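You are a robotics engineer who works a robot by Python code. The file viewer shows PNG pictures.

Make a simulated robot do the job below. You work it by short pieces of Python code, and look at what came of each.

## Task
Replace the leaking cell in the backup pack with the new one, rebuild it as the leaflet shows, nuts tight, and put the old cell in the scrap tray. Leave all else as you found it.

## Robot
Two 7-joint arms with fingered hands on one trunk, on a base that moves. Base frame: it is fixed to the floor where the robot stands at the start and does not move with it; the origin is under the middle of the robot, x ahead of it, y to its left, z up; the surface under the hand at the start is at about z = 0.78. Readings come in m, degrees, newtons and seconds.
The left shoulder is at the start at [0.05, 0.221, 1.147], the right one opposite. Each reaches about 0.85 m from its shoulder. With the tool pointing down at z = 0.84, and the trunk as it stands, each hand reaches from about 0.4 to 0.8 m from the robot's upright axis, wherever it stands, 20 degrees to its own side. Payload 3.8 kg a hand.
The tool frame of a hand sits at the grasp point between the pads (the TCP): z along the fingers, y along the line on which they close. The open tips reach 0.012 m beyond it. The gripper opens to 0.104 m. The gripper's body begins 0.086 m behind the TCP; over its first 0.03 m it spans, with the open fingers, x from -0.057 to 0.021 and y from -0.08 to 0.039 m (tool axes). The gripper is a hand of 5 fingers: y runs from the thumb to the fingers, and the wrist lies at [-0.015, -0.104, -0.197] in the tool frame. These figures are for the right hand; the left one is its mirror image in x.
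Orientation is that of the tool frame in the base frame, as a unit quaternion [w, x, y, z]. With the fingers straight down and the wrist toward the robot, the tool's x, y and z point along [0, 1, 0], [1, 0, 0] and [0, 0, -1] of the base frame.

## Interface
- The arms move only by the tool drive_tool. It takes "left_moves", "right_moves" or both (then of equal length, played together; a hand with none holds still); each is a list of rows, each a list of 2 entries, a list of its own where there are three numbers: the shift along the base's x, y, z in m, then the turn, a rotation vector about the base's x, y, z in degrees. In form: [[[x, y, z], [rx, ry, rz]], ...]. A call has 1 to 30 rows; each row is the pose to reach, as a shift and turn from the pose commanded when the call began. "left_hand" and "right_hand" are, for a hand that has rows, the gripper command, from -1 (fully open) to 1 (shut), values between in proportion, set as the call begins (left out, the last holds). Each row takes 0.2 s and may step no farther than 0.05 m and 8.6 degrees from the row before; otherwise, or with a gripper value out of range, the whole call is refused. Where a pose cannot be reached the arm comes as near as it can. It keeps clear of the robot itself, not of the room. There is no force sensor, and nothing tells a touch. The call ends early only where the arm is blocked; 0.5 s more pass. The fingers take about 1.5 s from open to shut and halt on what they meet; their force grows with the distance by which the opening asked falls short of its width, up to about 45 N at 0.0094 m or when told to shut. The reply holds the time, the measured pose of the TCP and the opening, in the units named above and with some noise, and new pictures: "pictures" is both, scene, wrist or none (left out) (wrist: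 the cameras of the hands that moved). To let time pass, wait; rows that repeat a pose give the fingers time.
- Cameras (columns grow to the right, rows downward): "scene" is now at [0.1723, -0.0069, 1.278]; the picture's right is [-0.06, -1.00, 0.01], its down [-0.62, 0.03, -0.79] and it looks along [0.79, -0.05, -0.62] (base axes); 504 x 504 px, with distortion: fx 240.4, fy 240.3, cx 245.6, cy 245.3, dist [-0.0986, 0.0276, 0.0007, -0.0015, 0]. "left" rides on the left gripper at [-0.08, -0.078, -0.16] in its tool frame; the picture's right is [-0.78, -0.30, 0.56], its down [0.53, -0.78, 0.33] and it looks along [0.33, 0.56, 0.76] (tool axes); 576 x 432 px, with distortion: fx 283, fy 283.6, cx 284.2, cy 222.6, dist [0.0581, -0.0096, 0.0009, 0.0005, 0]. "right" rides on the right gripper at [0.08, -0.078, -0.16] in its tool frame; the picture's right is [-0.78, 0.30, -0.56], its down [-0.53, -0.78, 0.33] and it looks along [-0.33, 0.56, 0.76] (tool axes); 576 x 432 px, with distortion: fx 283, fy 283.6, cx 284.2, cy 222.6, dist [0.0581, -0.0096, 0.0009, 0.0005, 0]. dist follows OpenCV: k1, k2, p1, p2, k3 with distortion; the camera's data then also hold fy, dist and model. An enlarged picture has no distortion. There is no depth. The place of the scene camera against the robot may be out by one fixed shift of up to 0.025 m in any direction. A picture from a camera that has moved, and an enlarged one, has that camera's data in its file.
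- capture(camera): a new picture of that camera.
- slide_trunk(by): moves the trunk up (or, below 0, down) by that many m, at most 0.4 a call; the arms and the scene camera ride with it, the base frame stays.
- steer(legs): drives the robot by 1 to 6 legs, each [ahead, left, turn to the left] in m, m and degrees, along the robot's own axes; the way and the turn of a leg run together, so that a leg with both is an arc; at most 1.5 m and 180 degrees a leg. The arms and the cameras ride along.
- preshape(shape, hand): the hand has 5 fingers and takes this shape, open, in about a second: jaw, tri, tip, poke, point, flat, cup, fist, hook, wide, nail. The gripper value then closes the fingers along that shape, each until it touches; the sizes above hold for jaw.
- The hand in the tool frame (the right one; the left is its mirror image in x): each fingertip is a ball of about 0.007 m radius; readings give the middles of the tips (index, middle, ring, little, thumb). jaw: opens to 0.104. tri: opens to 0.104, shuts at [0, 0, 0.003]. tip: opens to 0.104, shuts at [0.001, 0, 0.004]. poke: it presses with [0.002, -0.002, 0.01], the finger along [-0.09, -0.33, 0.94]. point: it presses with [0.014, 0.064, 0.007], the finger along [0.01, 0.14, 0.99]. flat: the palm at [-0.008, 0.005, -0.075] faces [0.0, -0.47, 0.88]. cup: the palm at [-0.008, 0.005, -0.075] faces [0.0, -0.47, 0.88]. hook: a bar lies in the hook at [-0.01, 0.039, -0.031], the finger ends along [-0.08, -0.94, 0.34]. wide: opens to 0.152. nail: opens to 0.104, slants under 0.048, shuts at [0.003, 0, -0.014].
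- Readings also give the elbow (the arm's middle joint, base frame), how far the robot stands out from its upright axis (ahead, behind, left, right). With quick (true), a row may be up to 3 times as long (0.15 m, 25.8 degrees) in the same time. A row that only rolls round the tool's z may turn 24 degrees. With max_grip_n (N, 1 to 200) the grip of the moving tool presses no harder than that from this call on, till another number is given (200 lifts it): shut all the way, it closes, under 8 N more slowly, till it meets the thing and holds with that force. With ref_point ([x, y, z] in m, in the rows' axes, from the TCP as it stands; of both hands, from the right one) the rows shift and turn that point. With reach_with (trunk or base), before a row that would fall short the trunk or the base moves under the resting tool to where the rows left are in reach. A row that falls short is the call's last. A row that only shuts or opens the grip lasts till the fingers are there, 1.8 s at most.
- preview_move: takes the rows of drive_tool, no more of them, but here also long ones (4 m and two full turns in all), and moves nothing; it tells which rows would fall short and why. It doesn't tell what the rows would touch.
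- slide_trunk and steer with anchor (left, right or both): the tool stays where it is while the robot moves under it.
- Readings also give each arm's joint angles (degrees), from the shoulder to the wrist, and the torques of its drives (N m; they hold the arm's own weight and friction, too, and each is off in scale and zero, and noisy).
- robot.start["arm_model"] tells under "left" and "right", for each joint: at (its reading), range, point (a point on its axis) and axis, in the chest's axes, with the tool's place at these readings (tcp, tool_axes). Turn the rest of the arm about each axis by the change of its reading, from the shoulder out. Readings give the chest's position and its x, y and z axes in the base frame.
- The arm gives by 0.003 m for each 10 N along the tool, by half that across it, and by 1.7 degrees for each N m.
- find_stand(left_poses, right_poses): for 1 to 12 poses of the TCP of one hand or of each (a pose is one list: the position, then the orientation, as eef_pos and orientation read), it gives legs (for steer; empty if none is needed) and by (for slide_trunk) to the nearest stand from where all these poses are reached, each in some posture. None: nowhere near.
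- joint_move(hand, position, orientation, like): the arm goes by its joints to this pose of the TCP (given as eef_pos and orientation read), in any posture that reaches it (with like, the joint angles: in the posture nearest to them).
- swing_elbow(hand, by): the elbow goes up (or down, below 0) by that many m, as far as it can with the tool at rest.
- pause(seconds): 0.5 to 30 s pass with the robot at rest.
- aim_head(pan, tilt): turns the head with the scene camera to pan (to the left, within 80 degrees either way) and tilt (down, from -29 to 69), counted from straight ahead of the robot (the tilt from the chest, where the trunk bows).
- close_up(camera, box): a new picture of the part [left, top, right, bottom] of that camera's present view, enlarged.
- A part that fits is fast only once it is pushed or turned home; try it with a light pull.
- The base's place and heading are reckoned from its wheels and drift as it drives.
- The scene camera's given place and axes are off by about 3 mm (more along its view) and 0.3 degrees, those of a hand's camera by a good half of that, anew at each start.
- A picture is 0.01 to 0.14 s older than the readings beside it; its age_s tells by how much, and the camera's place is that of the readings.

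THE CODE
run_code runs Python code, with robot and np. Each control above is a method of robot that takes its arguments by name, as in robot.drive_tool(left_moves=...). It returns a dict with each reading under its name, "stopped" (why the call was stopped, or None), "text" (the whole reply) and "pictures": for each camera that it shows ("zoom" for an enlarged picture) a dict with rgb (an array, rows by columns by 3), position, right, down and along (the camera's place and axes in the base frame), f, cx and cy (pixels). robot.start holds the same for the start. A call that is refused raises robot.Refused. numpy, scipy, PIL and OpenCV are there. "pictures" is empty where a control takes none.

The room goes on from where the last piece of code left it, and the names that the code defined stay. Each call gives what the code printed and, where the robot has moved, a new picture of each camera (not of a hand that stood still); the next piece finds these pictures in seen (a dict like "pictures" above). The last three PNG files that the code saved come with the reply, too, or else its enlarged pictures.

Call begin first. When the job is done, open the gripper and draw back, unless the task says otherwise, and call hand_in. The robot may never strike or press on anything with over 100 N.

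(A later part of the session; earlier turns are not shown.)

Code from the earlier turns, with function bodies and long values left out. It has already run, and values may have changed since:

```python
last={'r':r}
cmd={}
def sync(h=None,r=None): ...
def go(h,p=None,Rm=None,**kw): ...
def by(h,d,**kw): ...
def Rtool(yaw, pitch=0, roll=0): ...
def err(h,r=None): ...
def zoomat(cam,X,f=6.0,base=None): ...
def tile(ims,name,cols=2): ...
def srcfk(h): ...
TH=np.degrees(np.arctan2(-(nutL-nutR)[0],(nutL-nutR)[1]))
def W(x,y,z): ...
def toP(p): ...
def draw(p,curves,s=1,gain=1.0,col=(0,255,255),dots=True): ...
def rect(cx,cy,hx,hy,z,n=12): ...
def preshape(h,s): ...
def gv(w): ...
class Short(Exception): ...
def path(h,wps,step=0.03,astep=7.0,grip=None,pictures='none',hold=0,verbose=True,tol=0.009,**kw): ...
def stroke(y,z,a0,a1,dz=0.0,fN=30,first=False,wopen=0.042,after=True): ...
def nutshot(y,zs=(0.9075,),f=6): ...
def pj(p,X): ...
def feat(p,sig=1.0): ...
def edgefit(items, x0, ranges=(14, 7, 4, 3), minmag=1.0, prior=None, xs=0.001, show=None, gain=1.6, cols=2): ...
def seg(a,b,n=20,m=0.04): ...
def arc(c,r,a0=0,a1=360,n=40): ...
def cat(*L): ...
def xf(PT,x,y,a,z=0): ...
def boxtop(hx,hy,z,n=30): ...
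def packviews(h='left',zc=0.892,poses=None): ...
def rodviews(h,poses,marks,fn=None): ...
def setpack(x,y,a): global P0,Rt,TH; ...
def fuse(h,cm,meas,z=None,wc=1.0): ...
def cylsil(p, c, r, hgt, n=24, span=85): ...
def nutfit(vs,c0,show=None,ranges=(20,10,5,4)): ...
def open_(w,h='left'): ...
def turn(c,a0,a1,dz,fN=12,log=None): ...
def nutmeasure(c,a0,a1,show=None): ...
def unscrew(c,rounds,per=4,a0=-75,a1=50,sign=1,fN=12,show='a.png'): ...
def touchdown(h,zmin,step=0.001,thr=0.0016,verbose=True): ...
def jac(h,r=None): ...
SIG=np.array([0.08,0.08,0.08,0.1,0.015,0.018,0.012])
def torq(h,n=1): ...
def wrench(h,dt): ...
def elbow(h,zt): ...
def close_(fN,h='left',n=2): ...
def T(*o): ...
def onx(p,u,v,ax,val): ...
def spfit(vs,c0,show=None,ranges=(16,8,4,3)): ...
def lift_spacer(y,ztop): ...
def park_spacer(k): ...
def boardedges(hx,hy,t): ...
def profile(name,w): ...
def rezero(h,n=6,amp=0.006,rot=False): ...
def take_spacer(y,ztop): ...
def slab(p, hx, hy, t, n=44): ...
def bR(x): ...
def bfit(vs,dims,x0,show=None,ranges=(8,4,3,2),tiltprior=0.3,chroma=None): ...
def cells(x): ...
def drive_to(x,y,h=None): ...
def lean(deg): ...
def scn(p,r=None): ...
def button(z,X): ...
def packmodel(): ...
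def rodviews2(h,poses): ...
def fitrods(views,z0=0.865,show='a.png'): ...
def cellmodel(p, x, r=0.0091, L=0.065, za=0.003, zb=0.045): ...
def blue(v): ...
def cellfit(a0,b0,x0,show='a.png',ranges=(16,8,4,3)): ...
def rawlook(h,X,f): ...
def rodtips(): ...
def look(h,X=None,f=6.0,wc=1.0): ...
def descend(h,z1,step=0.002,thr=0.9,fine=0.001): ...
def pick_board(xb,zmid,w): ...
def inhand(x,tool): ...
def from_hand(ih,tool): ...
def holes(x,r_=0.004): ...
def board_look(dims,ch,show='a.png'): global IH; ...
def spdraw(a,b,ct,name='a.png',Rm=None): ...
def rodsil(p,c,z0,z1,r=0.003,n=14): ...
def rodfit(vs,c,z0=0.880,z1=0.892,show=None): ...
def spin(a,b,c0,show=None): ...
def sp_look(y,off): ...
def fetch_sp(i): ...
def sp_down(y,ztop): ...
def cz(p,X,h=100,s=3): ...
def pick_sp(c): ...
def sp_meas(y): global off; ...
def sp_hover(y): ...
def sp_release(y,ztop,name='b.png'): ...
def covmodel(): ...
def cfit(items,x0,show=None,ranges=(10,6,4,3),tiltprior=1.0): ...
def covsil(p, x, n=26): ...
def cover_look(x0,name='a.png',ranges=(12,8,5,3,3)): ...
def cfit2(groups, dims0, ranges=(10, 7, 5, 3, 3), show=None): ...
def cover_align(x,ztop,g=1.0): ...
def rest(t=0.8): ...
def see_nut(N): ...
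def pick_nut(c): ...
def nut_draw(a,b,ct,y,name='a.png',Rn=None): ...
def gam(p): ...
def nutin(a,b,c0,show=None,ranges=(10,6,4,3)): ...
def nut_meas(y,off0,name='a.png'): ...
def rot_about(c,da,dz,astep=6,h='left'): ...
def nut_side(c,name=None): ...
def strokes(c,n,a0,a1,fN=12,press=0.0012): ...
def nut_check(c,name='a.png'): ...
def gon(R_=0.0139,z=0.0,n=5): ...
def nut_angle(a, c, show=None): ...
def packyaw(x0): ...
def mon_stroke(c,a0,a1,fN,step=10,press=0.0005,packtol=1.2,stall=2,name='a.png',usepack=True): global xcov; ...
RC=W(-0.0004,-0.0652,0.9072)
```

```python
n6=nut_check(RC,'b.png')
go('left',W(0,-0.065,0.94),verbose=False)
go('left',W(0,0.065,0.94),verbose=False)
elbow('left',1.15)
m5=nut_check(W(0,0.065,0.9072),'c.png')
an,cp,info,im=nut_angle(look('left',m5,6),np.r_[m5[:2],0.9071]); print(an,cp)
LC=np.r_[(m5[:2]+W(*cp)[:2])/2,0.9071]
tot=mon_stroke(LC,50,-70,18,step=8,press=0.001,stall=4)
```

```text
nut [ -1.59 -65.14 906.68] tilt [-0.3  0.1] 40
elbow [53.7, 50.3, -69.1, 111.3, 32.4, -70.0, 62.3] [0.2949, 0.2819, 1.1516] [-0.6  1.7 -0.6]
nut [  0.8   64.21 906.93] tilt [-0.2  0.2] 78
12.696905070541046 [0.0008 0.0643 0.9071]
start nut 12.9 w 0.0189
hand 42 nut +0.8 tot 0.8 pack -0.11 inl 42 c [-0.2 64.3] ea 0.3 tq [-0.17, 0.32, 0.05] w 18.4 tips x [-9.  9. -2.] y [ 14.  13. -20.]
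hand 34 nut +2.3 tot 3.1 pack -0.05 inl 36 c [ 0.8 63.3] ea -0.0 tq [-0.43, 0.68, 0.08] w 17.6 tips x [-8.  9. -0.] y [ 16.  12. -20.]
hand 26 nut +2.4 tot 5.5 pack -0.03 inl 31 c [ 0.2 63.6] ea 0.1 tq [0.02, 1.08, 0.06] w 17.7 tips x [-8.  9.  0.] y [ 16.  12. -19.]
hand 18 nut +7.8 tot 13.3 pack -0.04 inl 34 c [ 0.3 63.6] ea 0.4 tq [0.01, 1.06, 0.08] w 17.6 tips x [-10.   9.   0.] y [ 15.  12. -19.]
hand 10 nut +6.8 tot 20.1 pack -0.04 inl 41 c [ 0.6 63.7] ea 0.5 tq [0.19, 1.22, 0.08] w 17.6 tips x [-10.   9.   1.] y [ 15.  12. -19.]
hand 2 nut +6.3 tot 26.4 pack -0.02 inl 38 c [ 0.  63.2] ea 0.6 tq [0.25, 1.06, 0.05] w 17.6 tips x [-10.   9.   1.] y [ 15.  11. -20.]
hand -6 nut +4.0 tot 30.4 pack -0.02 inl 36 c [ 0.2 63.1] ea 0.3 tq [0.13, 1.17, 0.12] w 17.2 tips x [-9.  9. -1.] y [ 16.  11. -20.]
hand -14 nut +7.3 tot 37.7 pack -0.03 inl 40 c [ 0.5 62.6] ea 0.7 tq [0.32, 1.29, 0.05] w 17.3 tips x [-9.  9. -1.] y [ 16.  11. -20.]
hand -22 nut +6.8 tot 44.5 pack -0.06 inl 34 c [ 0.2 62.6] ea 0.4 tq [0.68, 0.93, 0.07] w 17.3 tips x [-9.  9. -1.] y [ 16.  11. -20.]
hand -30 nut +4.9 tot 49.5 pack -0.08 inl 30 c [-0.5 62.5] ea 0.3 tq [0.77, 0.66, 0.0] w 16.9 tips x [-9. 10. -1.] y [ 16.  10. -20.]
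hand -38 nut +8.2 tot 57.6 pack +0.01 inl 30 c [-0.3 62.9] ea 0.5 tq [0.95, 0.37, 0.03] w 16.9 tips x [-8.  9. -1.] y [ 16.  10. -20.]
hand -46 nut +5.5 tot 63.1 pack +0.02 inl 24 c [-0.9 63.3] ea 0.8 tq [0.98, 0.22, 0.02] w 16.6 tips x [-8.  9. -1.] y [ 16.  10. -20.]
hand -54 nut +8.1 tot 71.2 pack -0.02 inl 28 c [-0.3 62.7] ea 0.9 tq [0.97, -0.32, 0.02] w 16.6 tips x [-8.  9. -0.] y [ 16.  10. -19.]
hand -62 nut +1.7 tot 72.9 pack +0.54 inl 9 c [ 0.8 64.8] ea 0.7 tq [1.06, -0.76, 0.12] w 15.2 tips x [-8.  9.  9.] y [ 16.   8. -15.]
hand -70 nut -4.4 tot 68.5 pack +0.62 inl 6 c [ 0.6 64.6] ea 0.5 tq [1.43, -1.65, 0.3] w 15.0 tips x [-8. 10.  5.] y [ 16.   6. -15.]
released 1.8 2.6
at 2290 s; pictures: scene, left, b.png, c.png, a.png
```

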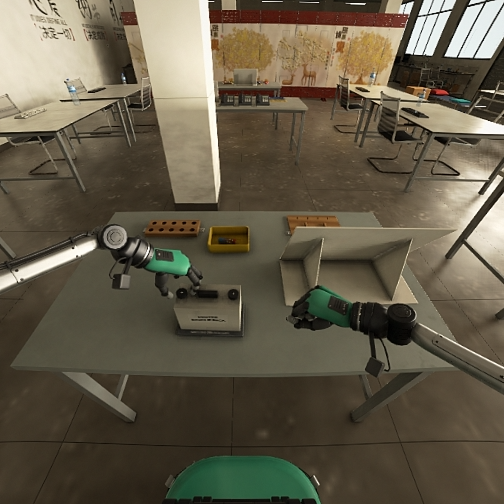

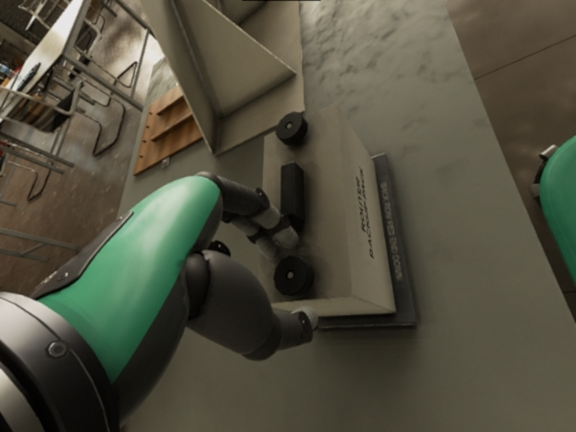

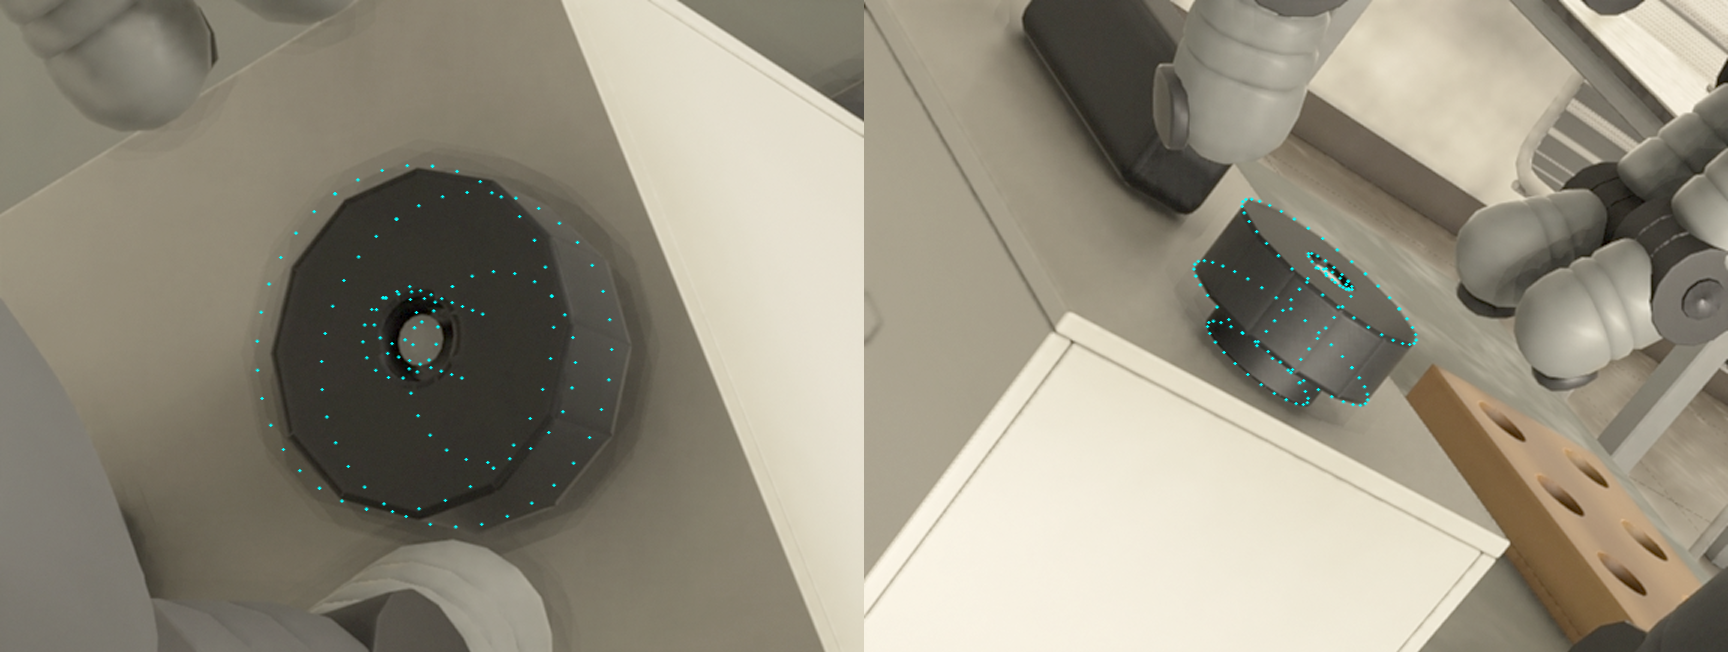

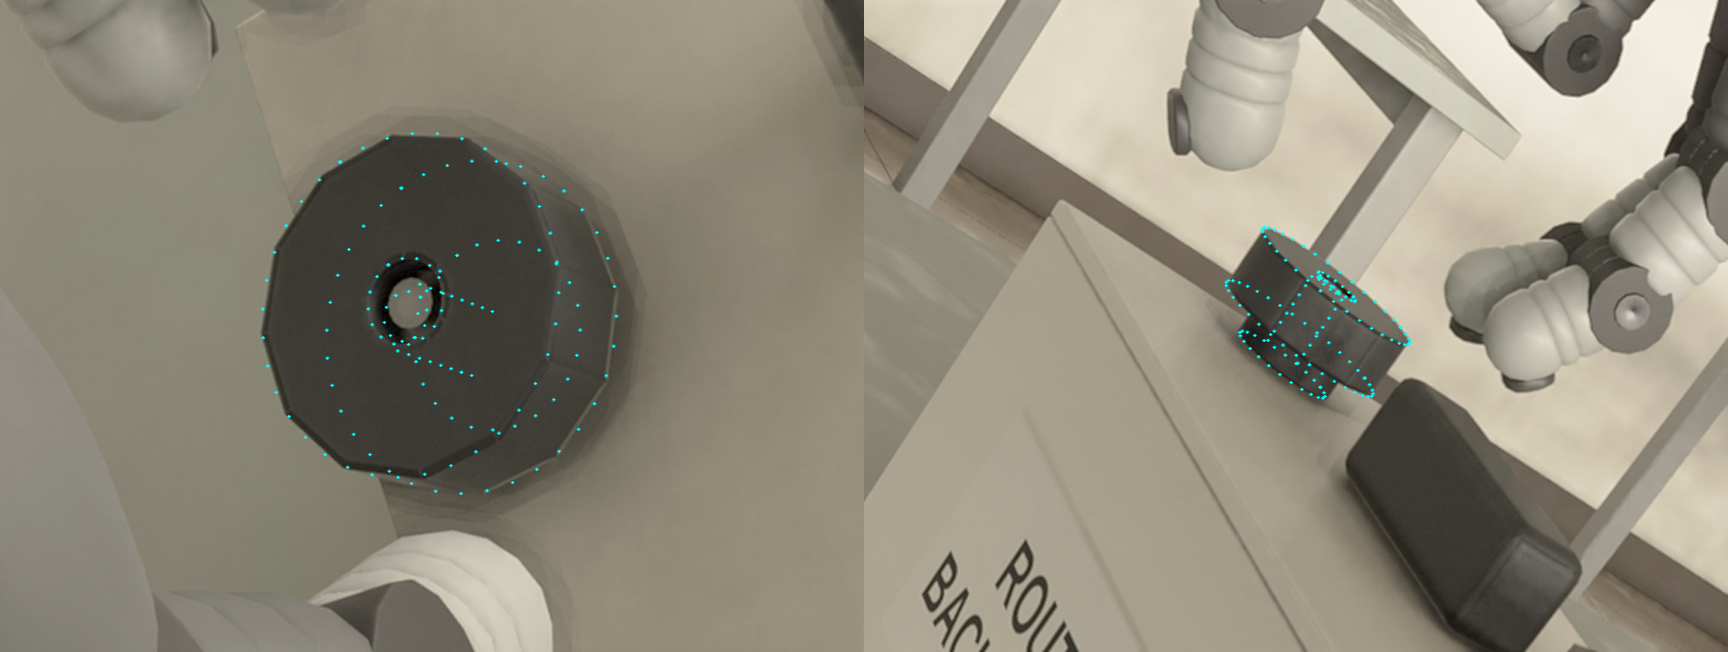

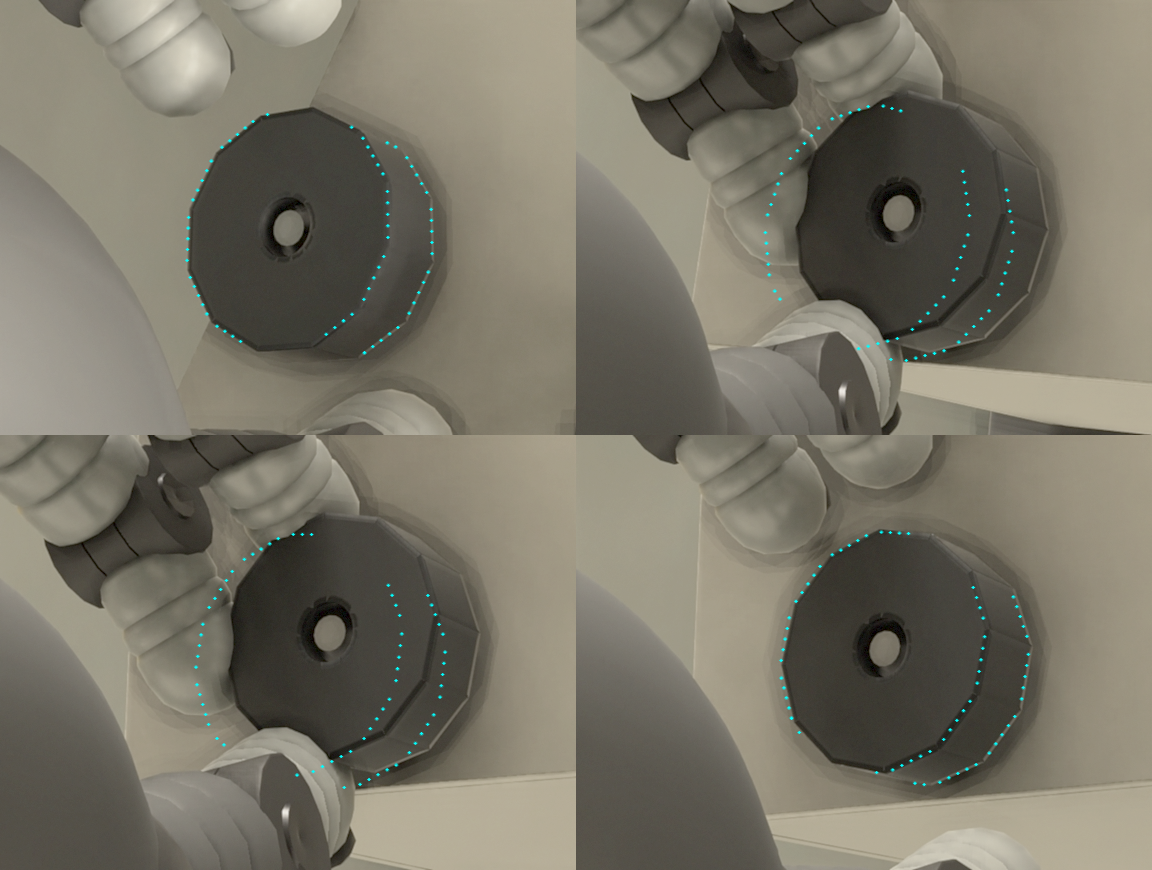

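```python
def recenter(c):
    go('left',np.r_[c[:2],0.922],Rtool(TH-25),astep=8,step=0.005,verbose=False,hold=1); an1,cp1,i1,_=nut_angle(look('left',c,6),np.r_[c[:2],0.9068])
    go('left',np.r_[c[:2],0.917],Rtool(TH+30),astep=8,step=0.005,verbose=False,hold=1); an2,cp2,i2,_=nut_angle(look('left',c,6),np.r_[c[:2],0.9068])
    print(round(an1,1),round(an2,1),cp1,cp2,i1['inl'],i2['inl']); return W(*((cp1+cp2)/2))
LC=recenter(LC)
tot=mon_stroke(LC,35,-21,20,step=8,press=0.001,stall=5)
```

```text
30.0 0.1 [-0.0006  0.0638  0.9068] [-0.0018  0.0645  0.9068] 48 55
start nut 0.1 w 0.0191
hand 27 nut +0.5 tot 0.5 pack +0.01 inl 35 c [-1.6 64.3] ea 0.1 tq [-0.7, 0.38, 0.04] w 19.4 tips x [-8. 10. -2.] y [ 17.  15. -19.]
hand 19 nut -0.3 tot 0.2 pack -0.00 inl 36 c [-1.8 64.3] ea 0.3 tq [-0.68, 0.08, -0.06] w 19.7 tips x [-8. 10. -4.] y [ 15.  15. -18.]
hand 11 nut +0.4 tot 0.6 pack -0.00 inl 44 c [-0.7 65.1] ea 0.5 tq [-0.65, 0.41, -0.13] w 19.3 tips x [-8. 10. -4.] y [ 15.  14. -17.]
hand 3 nut +3.5 tot 4.1 pack -0.02 inl 43 c [-0.9 64.4] ea 0.6 tq [-0.7, 0.16, -0.26] w 19.2 tips x [-8. 10. -4.] y [ 15.  15. -17.]
hand -5 nut +1.5 tot 5.6 pack -0.08 inl 38 c [-0.7 65.3] ea 0.8 tq [-1.0, -0.25, -0.32] w 19.0 tips x [-10.  10.  -5.] y [ 14.  14. -17.]
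hand -13 nut +4.8 tot 10.4 pack -0.09 inl 40 c [-0.5 65.6] ea 0.8 tq [-1.23, -0.23, -0.38] w 19.0 tips x [-10.  10.  -5.] y [ 15.  16. -16.]
hand -21 nut +6.6 tot 17.0 pack -0.08 inl 37 c [-1.  65.2] ea 0.6 tq [-1.15, -0.18, -0.39] w 19.1 tips x [-10.  10.  -5.] y [ 15.  16. -16.]
released 14.0 -1.0
at 2305 s; pictures: scene, left, a.png
```

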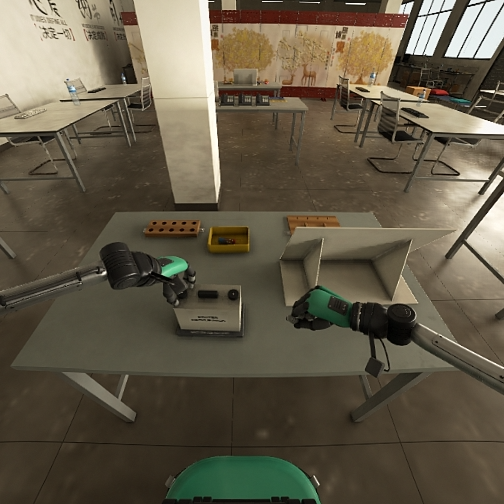

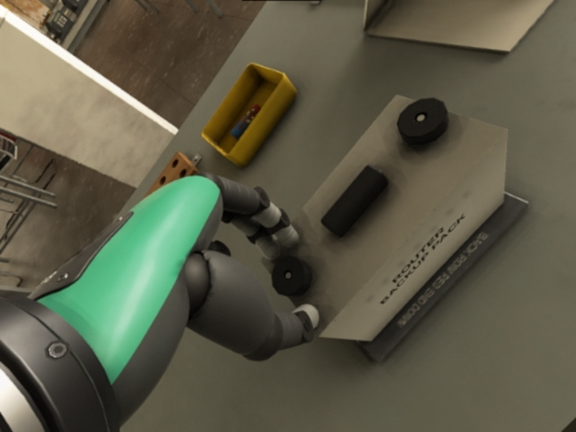

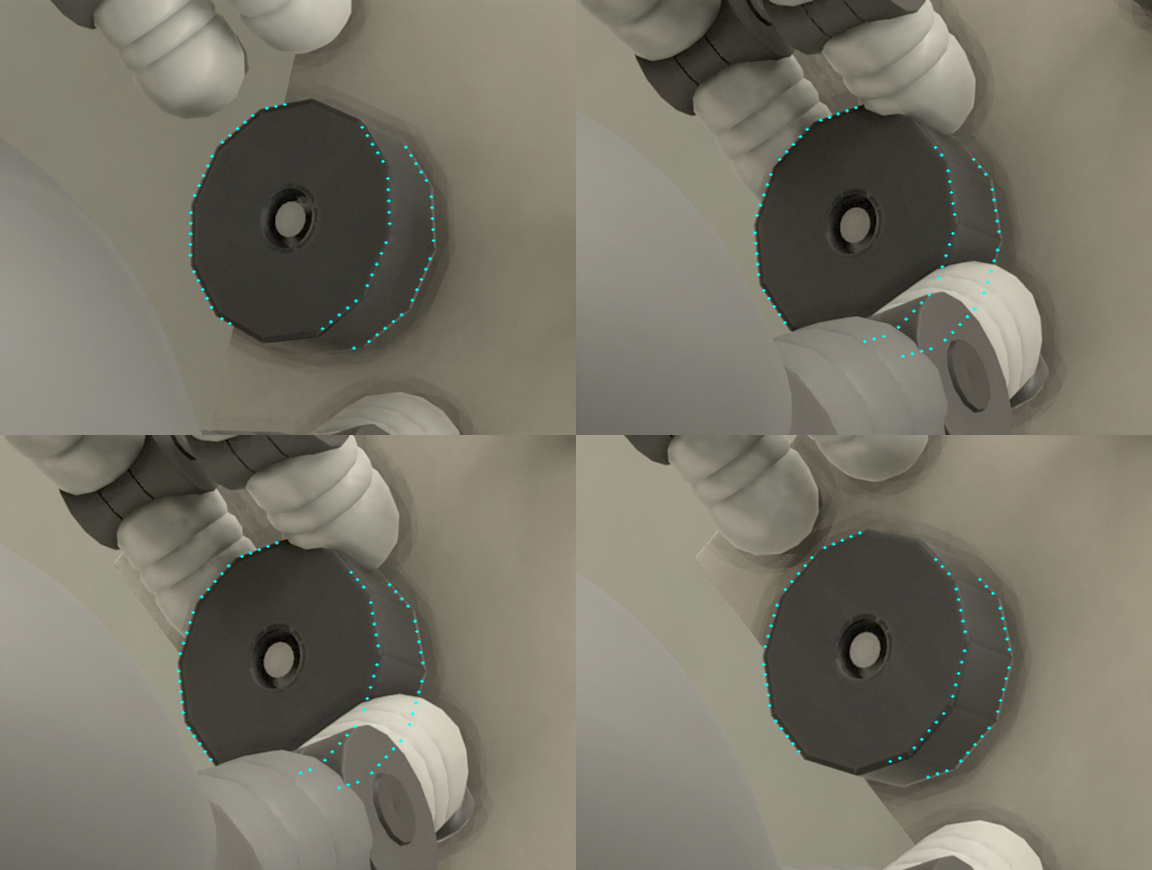

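```python
tot=mon_stroke(LC,35,-21,20,step=8,press=0.001,stall=6,name='b.png')
go('left',np.r_[LC[:2],0.94],Rtool(TH-10),step=0.008,verbose=False)
go('left',W(-0.002,-0.066,0.94),Rtool(TH),verbose=False)
elbow('left',1.15)
RC=recenter(W(-0.002,-0.066,0.9068))
RC=recenter(RC)
tot=mon_stroke(RC,35,-21,20,step=8,press=0.001,stall=6)
```

```text
start nut 13.7 w 0.0153
hand 27 nut -0.3 tot -0.3 pack +0.05 inl 33 c [-1.5 62.8] ea 0.5 tq [0.02, 1.22, 0.17] w 15.3 tips x [-9.  9. -3.] y [ 16.  13. -19.]
hand 19 nut +1.0 tot 0.7 pack +0.04 inl 30 c [-1.5 62.8] ea 0.3 tq [-0.18, 1.2, 0.08] w 15.5 tips x [-9.  9. -4.] y [ 16.  12. -18.]
hand 11 nut -0.1 tot 0.6 pack +0.06 inl 31 c [-1.5 62.8] ea 0.5 tq [-0.16, 1.47, 0.04] w 16.2 tips x [-9.  9. -5.] y [ 16.  12. -18.]
hand 3 nut -0.3 tot 0.3 pack +0.06 inl 23 c [-1.3 62.5] ea 1.1 tq [-0.18, 1.63, 0.06] w 15.9 tips x [-9. 10. -5.] y [ 17.  11. -18.]
hand -5 nut +17.0 tot 17.3 pack +1.95 inl 6 c [ 0.2 65.2] ea 0.5 tq [1.28, 1.15, 0.22] w 11.7 tips x [-9.  9. 12.] y [12.  7. -1.]
released 25.9 0.5
15.6 22.0 [-0.002  -0.0663  0.9068] [-0.0025 -0.0662  0.9068] 3 3
13.5 4.2 [-0.0016 -0.067   0.9068] [-0.0027 -0.0658  0.9068] 3 4
start nut 0.1 w 0.0102
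hand 27 nut +4.7 tot 4.7 pack -1.98 inl 10 c [ -2.1 -66.5] ea -0.3 tq [-1.13, -0.27, 0.03] w 10.2 tips x [-8. 10. -1.] y [  7.   3. -27.]
released 16.2 9.2
at 2335 s; pictures: scene, left, b.png, a.png
```

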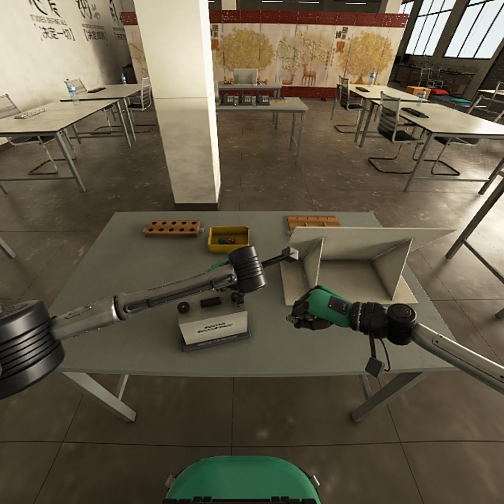

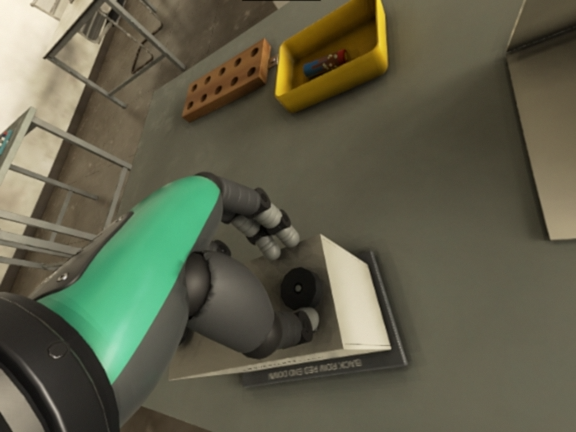

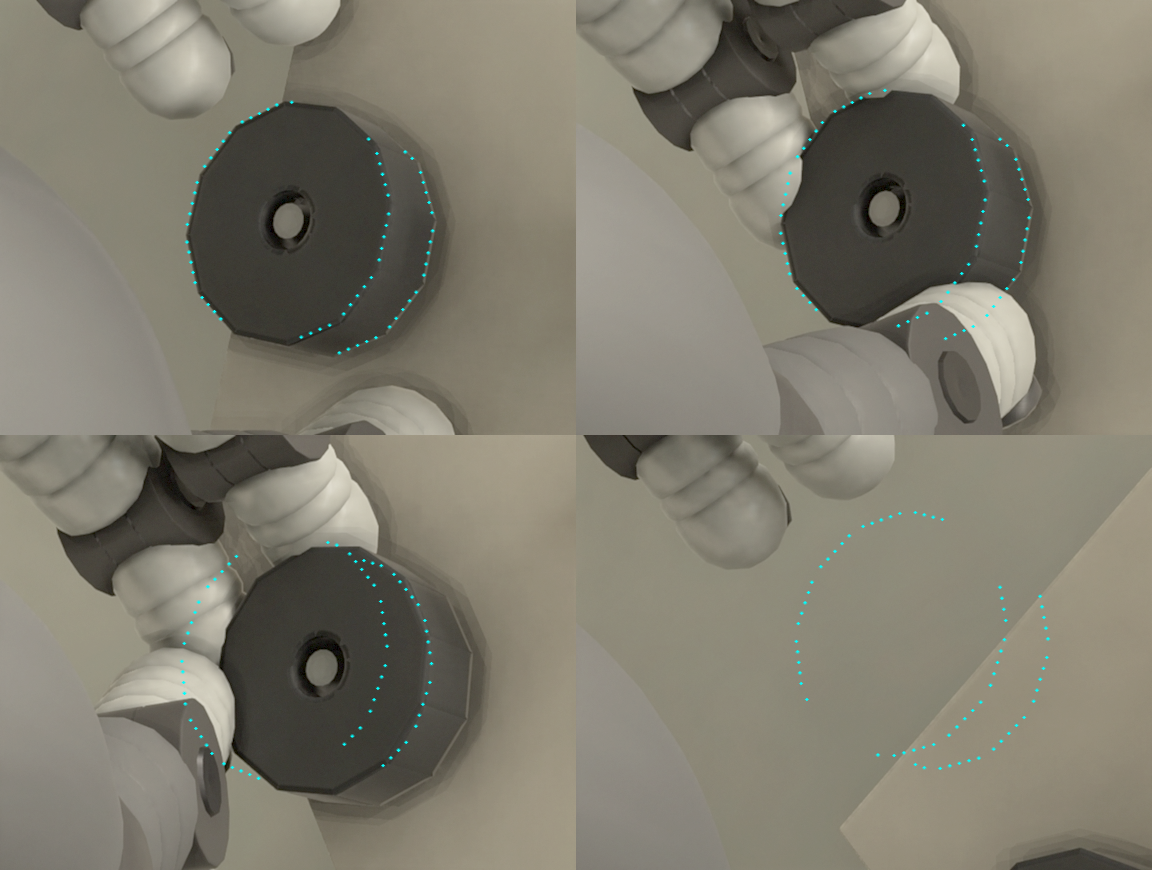

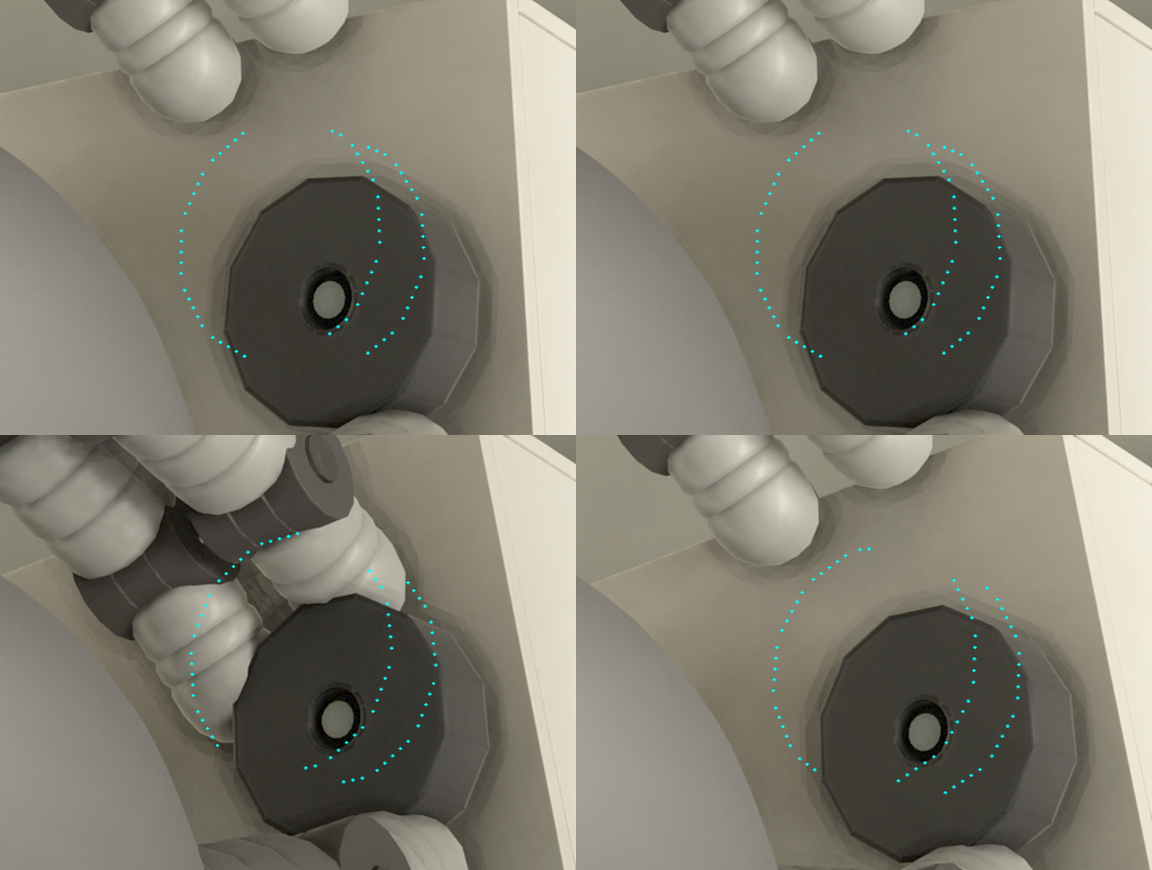

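```python
open_(0.05)
by('left',[0,0,0.05],step=0.006)
go('left',W(0,0,0.98),Rtool(TH+10),hold=1)
a=look('left',W(-0.03,0,0.87),1.5); b=look('right',W(-0.02,-0.02,0.845),1.8); z=zoomat('scene',W(-0.02,0,0.84),4)
x0=np.r_[W(-0.022,-0.005,0.8927),np.radians(TH+12),0,0]
tile([draw(v,[covsil(v,x0,16)[0]@bR(x0).as_matrix().T+x0[:3]]) for v in (a,b,z)],'a.png',3)
```

```text
left at P [-0.0024 -0.0669  0.9554] err mm [-0.2 -0.4  0.6] deg [-0.1  0.1 -0.2] w 0.0488
left at P [-0.0004  0.0014  0.9808] err mm [-0.2  1.4  0.8] deg [ 0.2 -0.1 -0. ] w 0.0493
at 2340 s; pictures: scene, left, a.png
```

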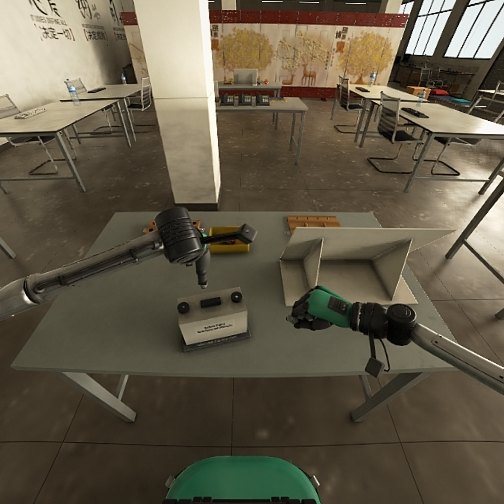

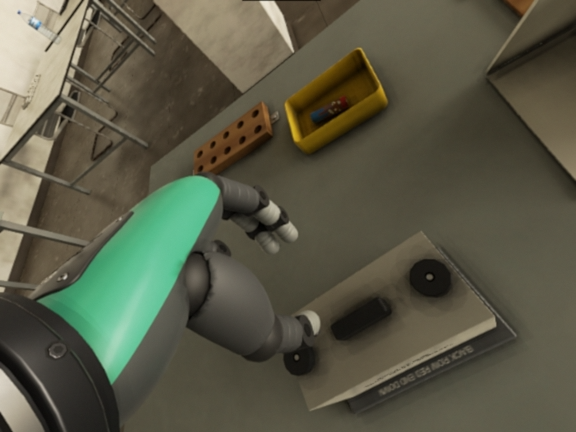

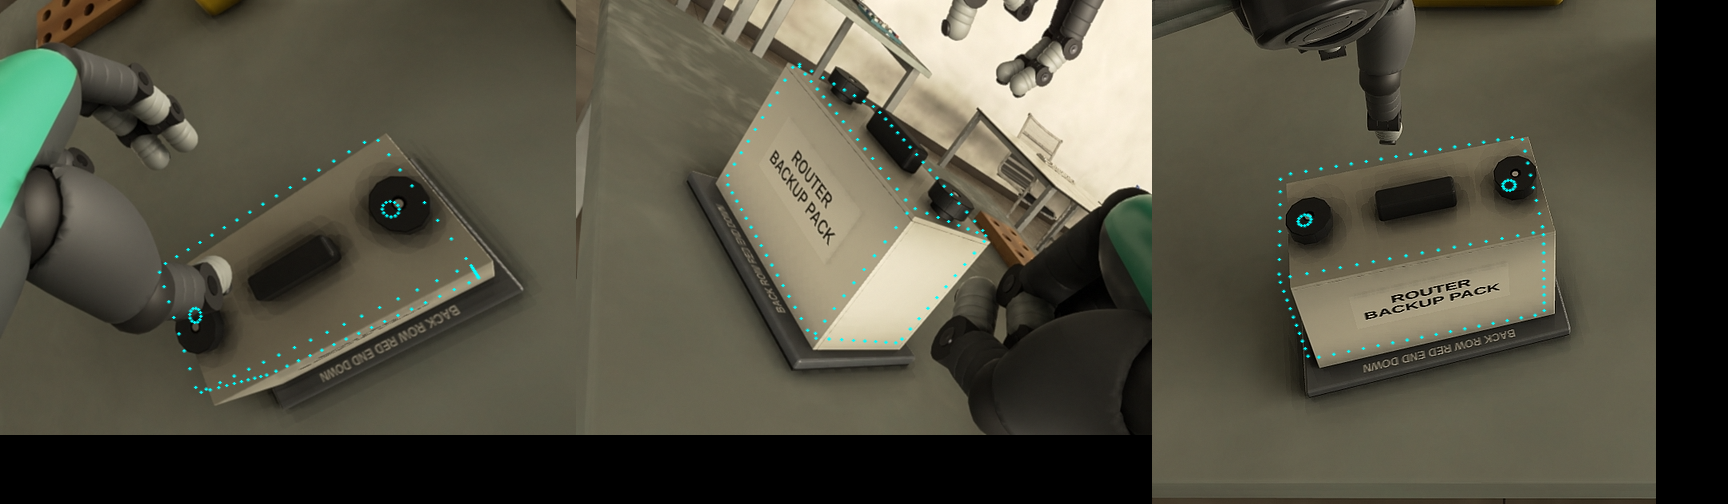

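```python
x0=np.r_[W(-0.027,-0.011,0.8927),np.radians(TH+13.5),0,0]
x=cfit([(v,covsil(v,x0,30)) for v in (a,b)],x0,'a.png',ranges=(12,8,5,3,3),tiltprior=1)
```

```text
cover [-26.  -13.  891.8] yaw 14.35 tilt [-0.09  0.2 ] {'n': 292, 'inl': 251, 'rms': 0.5627880541823115}
at 2340 s; pictures: a.png
```

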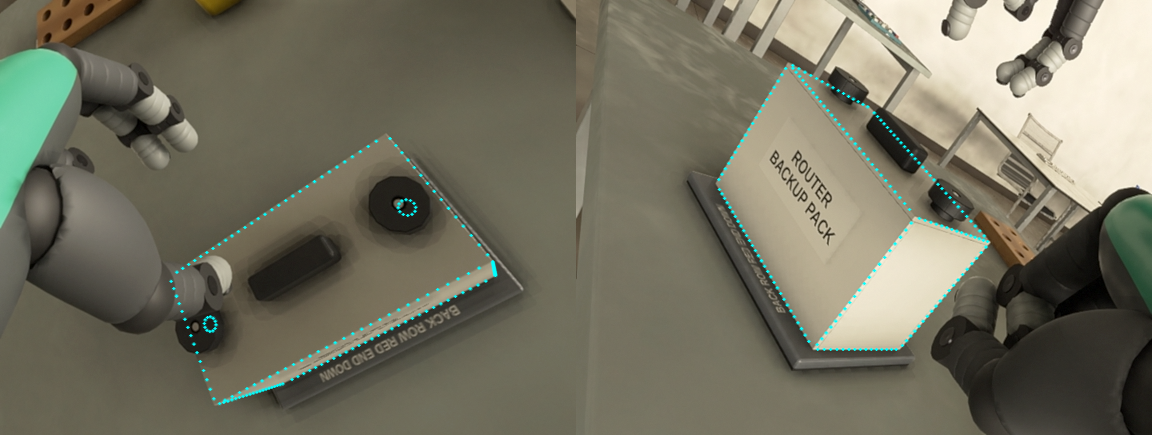

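```python
yw=np.degrees(x[3])
go('left',np.r_[x[:2],0.95],Rtool(yw),grip=-1,hold=3)
elbow('left',1.15)
go('left',np.r_[x[:2],0.91],step=0.008,verbose=False)
o=descend('left',0.878,step=0.004,fine=0.002)
print(last['r']['left_width'])
a=look('left',None); b=look('right',np.r_[x[:2],0.89],3); tile([a,b],'a.png')
```

```text
left at P [-0.0259 -0.0118  0.951 ] err mm [0.1 1.2 1. ] deg [ 0.1 -0.1 -0.1] w 0.0957
[(905.5, 1.4, -0.8), (901.5, 0.7, 0.6), (897.5, -0.2, -0.3), (893.5, 1.2, -0.6), (889.5, 0.9, 0.1), (885.5, -0.0, -0.7), (881.5, -0.1, 0.1), (878.0, 1.2, -2.3)]
0.0957
at 2349 s; pictures: scene, left, a.png
```

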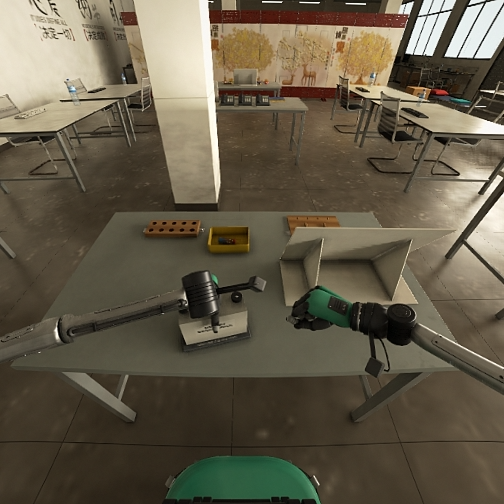

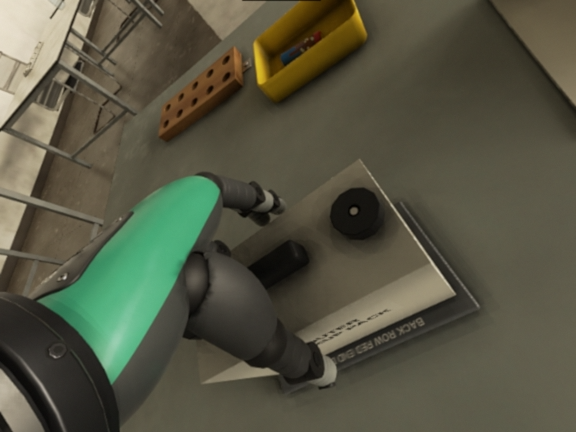

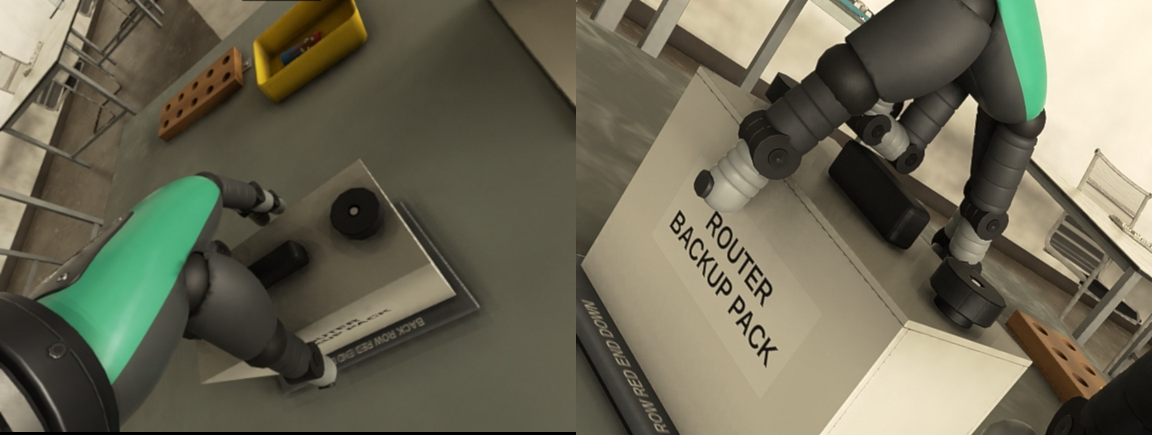

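```python
by('left',[0,0,0.004],step=0.002,verbose=False)
r=close_(25); print(r['left_width'],np.round(np.array(r['left_fingertips'])[[0,1,4]]*1e3,1).tolist(),np.round(err('left')*1e3,1))
p0,R0_=cmd['left']
wps=[]
for k in range(1,21):
    t=k/20; wps.append((np.r_[p0[:2]+t*(W(0,-0.001,0)[:2]-x[:2]),p0[2]+0.001*min(1,t*5)],Rtool(yw+t*(TH-0.5-yw))))
r=path('left',wps,hold=2); print(r['left_width'],np.round(np.array(r['left_fingertips'])[[0,1,4]]*1e3,1).tolist())
a=look('left',W(-0.01,-0.005,0.86),1.2); b=look('right',W(0,-0.02,0.845),2.0)
x0=np.r_[W(-0.002,-0.002,0.892),np.radians(TH+2),0,0]
x=cfit([(v,covsil(v,x0,30)) for v in (a,b)],x0,'a.png',ranges=(14,8,5,3,3),tiltprior=0.1)
```

```text
0.069 [[-8.3, 41.9, 2.6], [9.7, 40.5, 4.2], [0.2, -44.9, 3.4]] [1.2 0.6 3.1]
left at P [-0.0038  0.0007  0.8864] err mm [-3.7  2.   3.4] deg [-0.1 -0.6  0.3] w 0.0626
0.0626 [[-8.7, 28.3, 3.3], [8.0, 23.5, 3.9], [-7.9, -54.8, 2.0]]
cover [ -5.3  -9.8 896.1] yaw 0.3 tilt [1.44 0.18] {'n': 118, 'inl': 77, 'rms': 0.5634422031942075}
at 2360 s; pictures: scene, left, a.png
```

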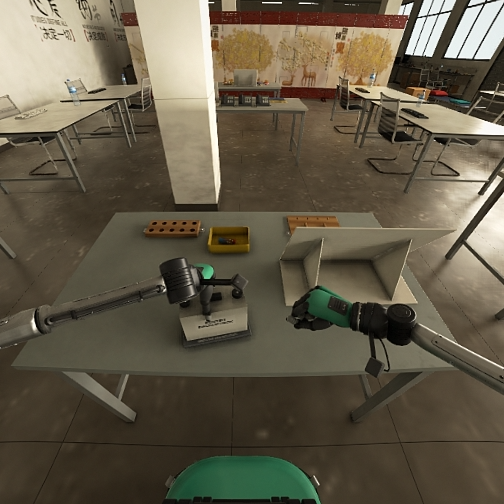

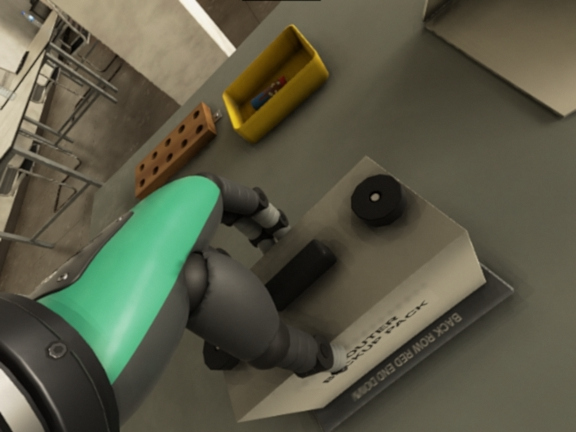

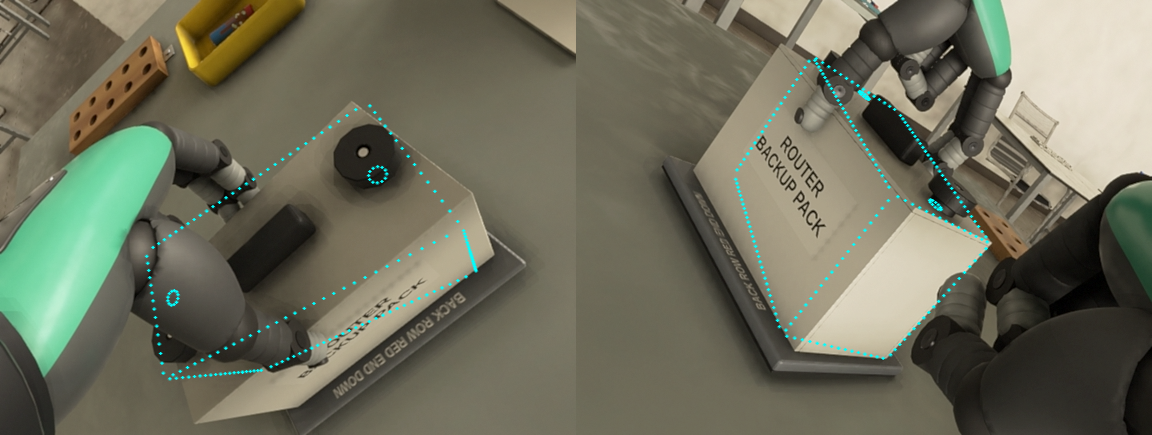

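```python
go('left',np.r_[W(-0.020,-0.011,0)[:2],0.885],Rtool(TH+12),step=0.002,astep=1,hold=1)
r=last['r']; print(np.round(np.array(r['left_fingertips'])[[0,1,4]]*1e3,1).tolist())
open_(0.09); open_(0.104)
go('left',cmd['left'][0]+[0,0,0.06],step=0.006,hold=1)
a=look('left',W(-0.025,-0.005,0.86),1.3); b=look('right',W(-0.02,-0.02,0.845),2.0)
x0=np.r_[W(-0.021,-0.012,0.892),np.radians(TH+12.5),0,0]
x=cfit([(v,covsil(v,x0,30)) for v in (a,b)],x0,'a.png',ranges=(14,8,5,3,3),tiltprior=1)
```

```text
left at P [-0.0208 -0.0112  0.8861] err mm [-0.8 -0.2  1.1] deg [-0.1 -1.5 -0.1] w 0.063
[[-8.3, 31.8, 2.3], [8.9, 29.4, 4.0], [-1.9, -49.9, 3.3]]
left at P [-0.0201 -0.0124  0.9444] err mm [-0.2 -1.4 -0.6] deg [-0.2 -0.   0. ] w 0.097
cover [-28.1 -20.  893.1] yaw 13.75 tilt [-0.12  0.12] {'n': 283, 'inl': 224, 'rms': 0.5438039016314684}
at 2372 s; pictures: scene, left, a.png
```

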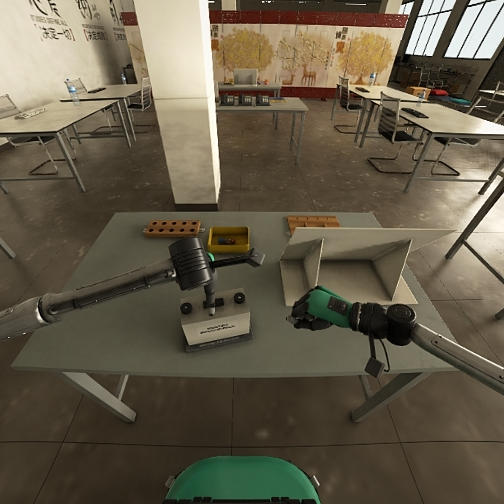

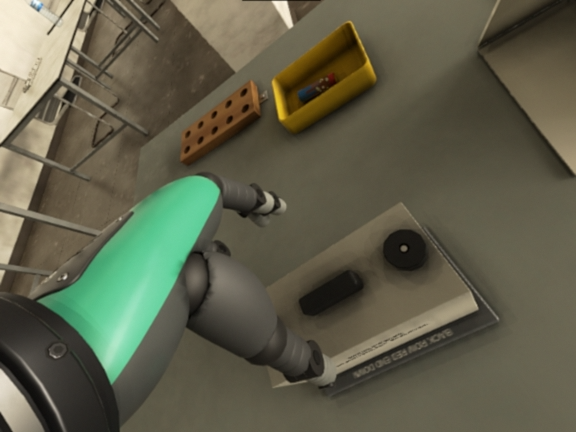

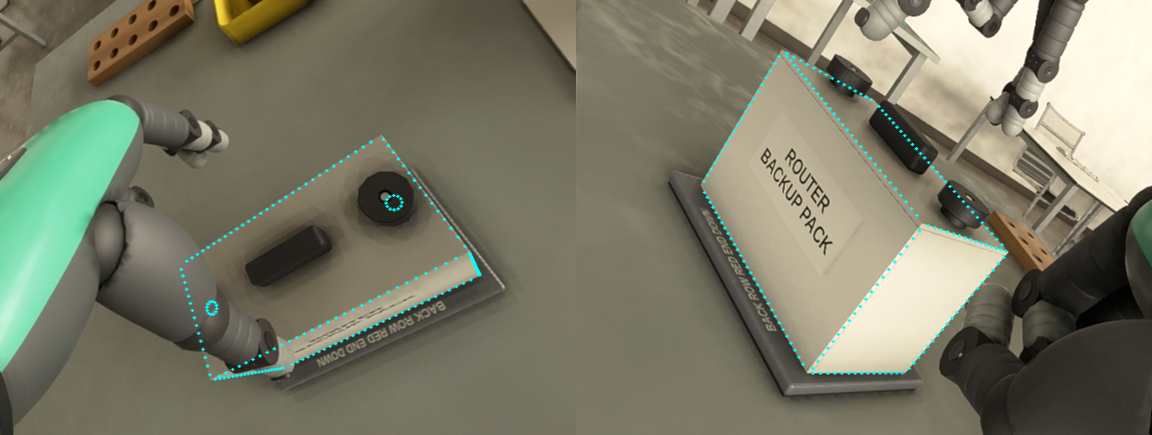

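```python
yw=np.degrees(x[3])
go('left',np.r_[x[:2],0.93],Rtool(yw),grip=gv(0.036),step=0.005,hold=4,verbose=False); rezero('left',4)
go('left',np.r_[x[:2],0.9045],step=0.004,hold=1)
r=close_(32); print(r['left_width'],np.round(np.array(r['left_fingertips'])[[0,1,4]]*1e3,1).tolist(),np.round(err('left')*1e3,1))
t0=torq('left',2)
for i in range(6):
    r=by('left',[0,0,0.002],step=0.001,verbose=False); dt=torq('left')-t0; J=jac('left'); fz=float(np.linalg.lstsq(J[:3].T/np.maximum(SIG,0.05)[:,None],dt/np.maximum(SIG,0.05),rcond=None)[0][2])
    b=look('right',W(-0.02,-0.02,0.845),2.0)
    with contextlib.redirect_stdout(io.StringIO()): pass
    print(round(cmd['left'][0][2]*1e3,1),np.round(err('left')*1e3,1),round(fz,1),r['left_width'])
a=look('left',W(-0.025,-0.015,0.86),1.2); b=look('right',W(-0.02,-0.02,0.845),2.0)
x0=x.copy(); x0[2]+=0.004
x=cfit([(v,covsil(v,x0,30)) for v in (a,b)],x0,'a.png',ranges=(14,8,5,3,3),tiltprior=0.1)
```

```text
rezero left [-0.68  0.13  0.42] [-0.06 -0.07 -0.1 ] sd [0.72 0.54 0.33]
left at P [-0.0279 -0.0199  0.905 ] err mm [0.2 0.1 0.5] deg [-0.1 -0.1 -0.1] w 0.0354
0.0 [[-4.6, -7.8, -1.3], [9.5, -13.1, -5.9], [-0.2, 28.0, -14.9]] [ 4.4 -1.8 13.2]
SHORT/STOPPED None err [ 0.0033 -0.0001  0.014 ] [-0.186  -0.7458  0.0595] [] [53.5, 33.3, -75.1, 108.0, 20.2, -87.3, 83.5]
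Traceback (most recent call last):
  File "code203", line 7, in <module>
    r=by('left',[0,0,0.002],step=0.001,verbose=False); dt=torq('left')-t0; J=jac('left'); fz=float(np.linalg.lstsq(J[:3].T/np.maximum(SIG,0.05)[:,None],dt/np.maximum(SIG,0.05),rcond=None)[0][2])
  File "code14", line 38, in by
    def by(h,d,**kw): return go(h,cmd[h][0]+np.array(d),None,**kw)
                             ~~^^^^^^^^^^^^^^^^^^^^^^^^^^^^^^^^^^^
  File "code14", line 37, in go
    def go(h,p=None,Rm=None,**kw): return path(h,[(p,Rm)],**kw)
                                          ~~~~^^^^^^^^^^^^^^^^^
  File "code58", line 14, in path
    print('SHORT/STOPPED',r['stopped'],'err',e,ea,extra,r[h+'_joint angles']); sync(h); raise Short()
                                                                                        ^^^^^^^^^^^^^
Short
at 2384 s; pictures: scene, left
```

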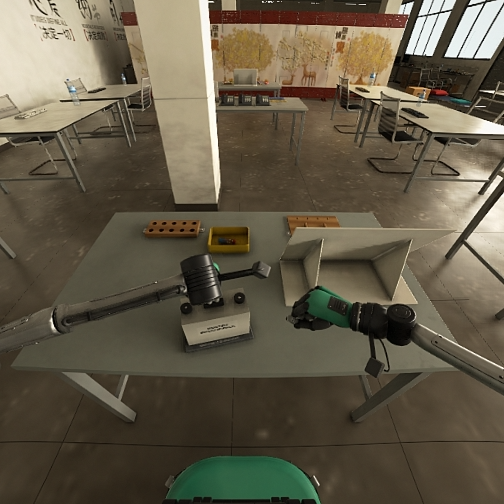

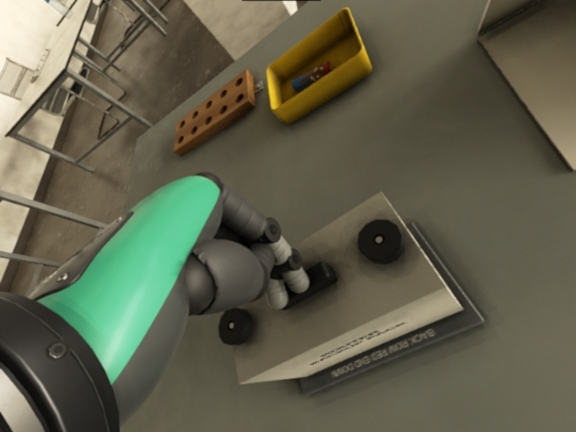

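```python
r=robot.drive_tool(left_moves=[[[0,0,0.005*k],[0,0,0]] for k in range(1,11)]); last['r']=r; sync('left'); print(toP(cmd['left'][0]),r['stopped'])
open_(0.036); open_(0.036); rezero('left',6,rot=True)
go('left',np.r_[x[:2],0.955],Rtool(yw),step=0.005,hold=1)
a=look('left',W(-0.03,-0.02,0.86),1.4); b=look('right',W(-0.02,-0.02,0.845),2.0)
x=cfit([(v,covsil(v,x,30)) for v in (a,b)],x,'a.png',ranges=(14,8,5,3,3),tiltprior=1)
```

```text
[-0.0231 -0.021   0.9692] None
rezero left [-0.93  0.3   0.48] [-0.12 -0.05 -0.03] sd [0.41 0.54 0.45]
left at P [-0.0285 -0.0183  0.9542] err mm [-0.3  1.7 -0.8] deg [-0.2  0.1  0.1] w 0.0358
cover [-28.9 -20.4 893. ] yaw 13.07 tilt [-0.14 -0.17] {'n': 282, 'inl': 226, 'rms': 0.4732812997056426}
at 2394 s; pictures: scene, left, a.png
```

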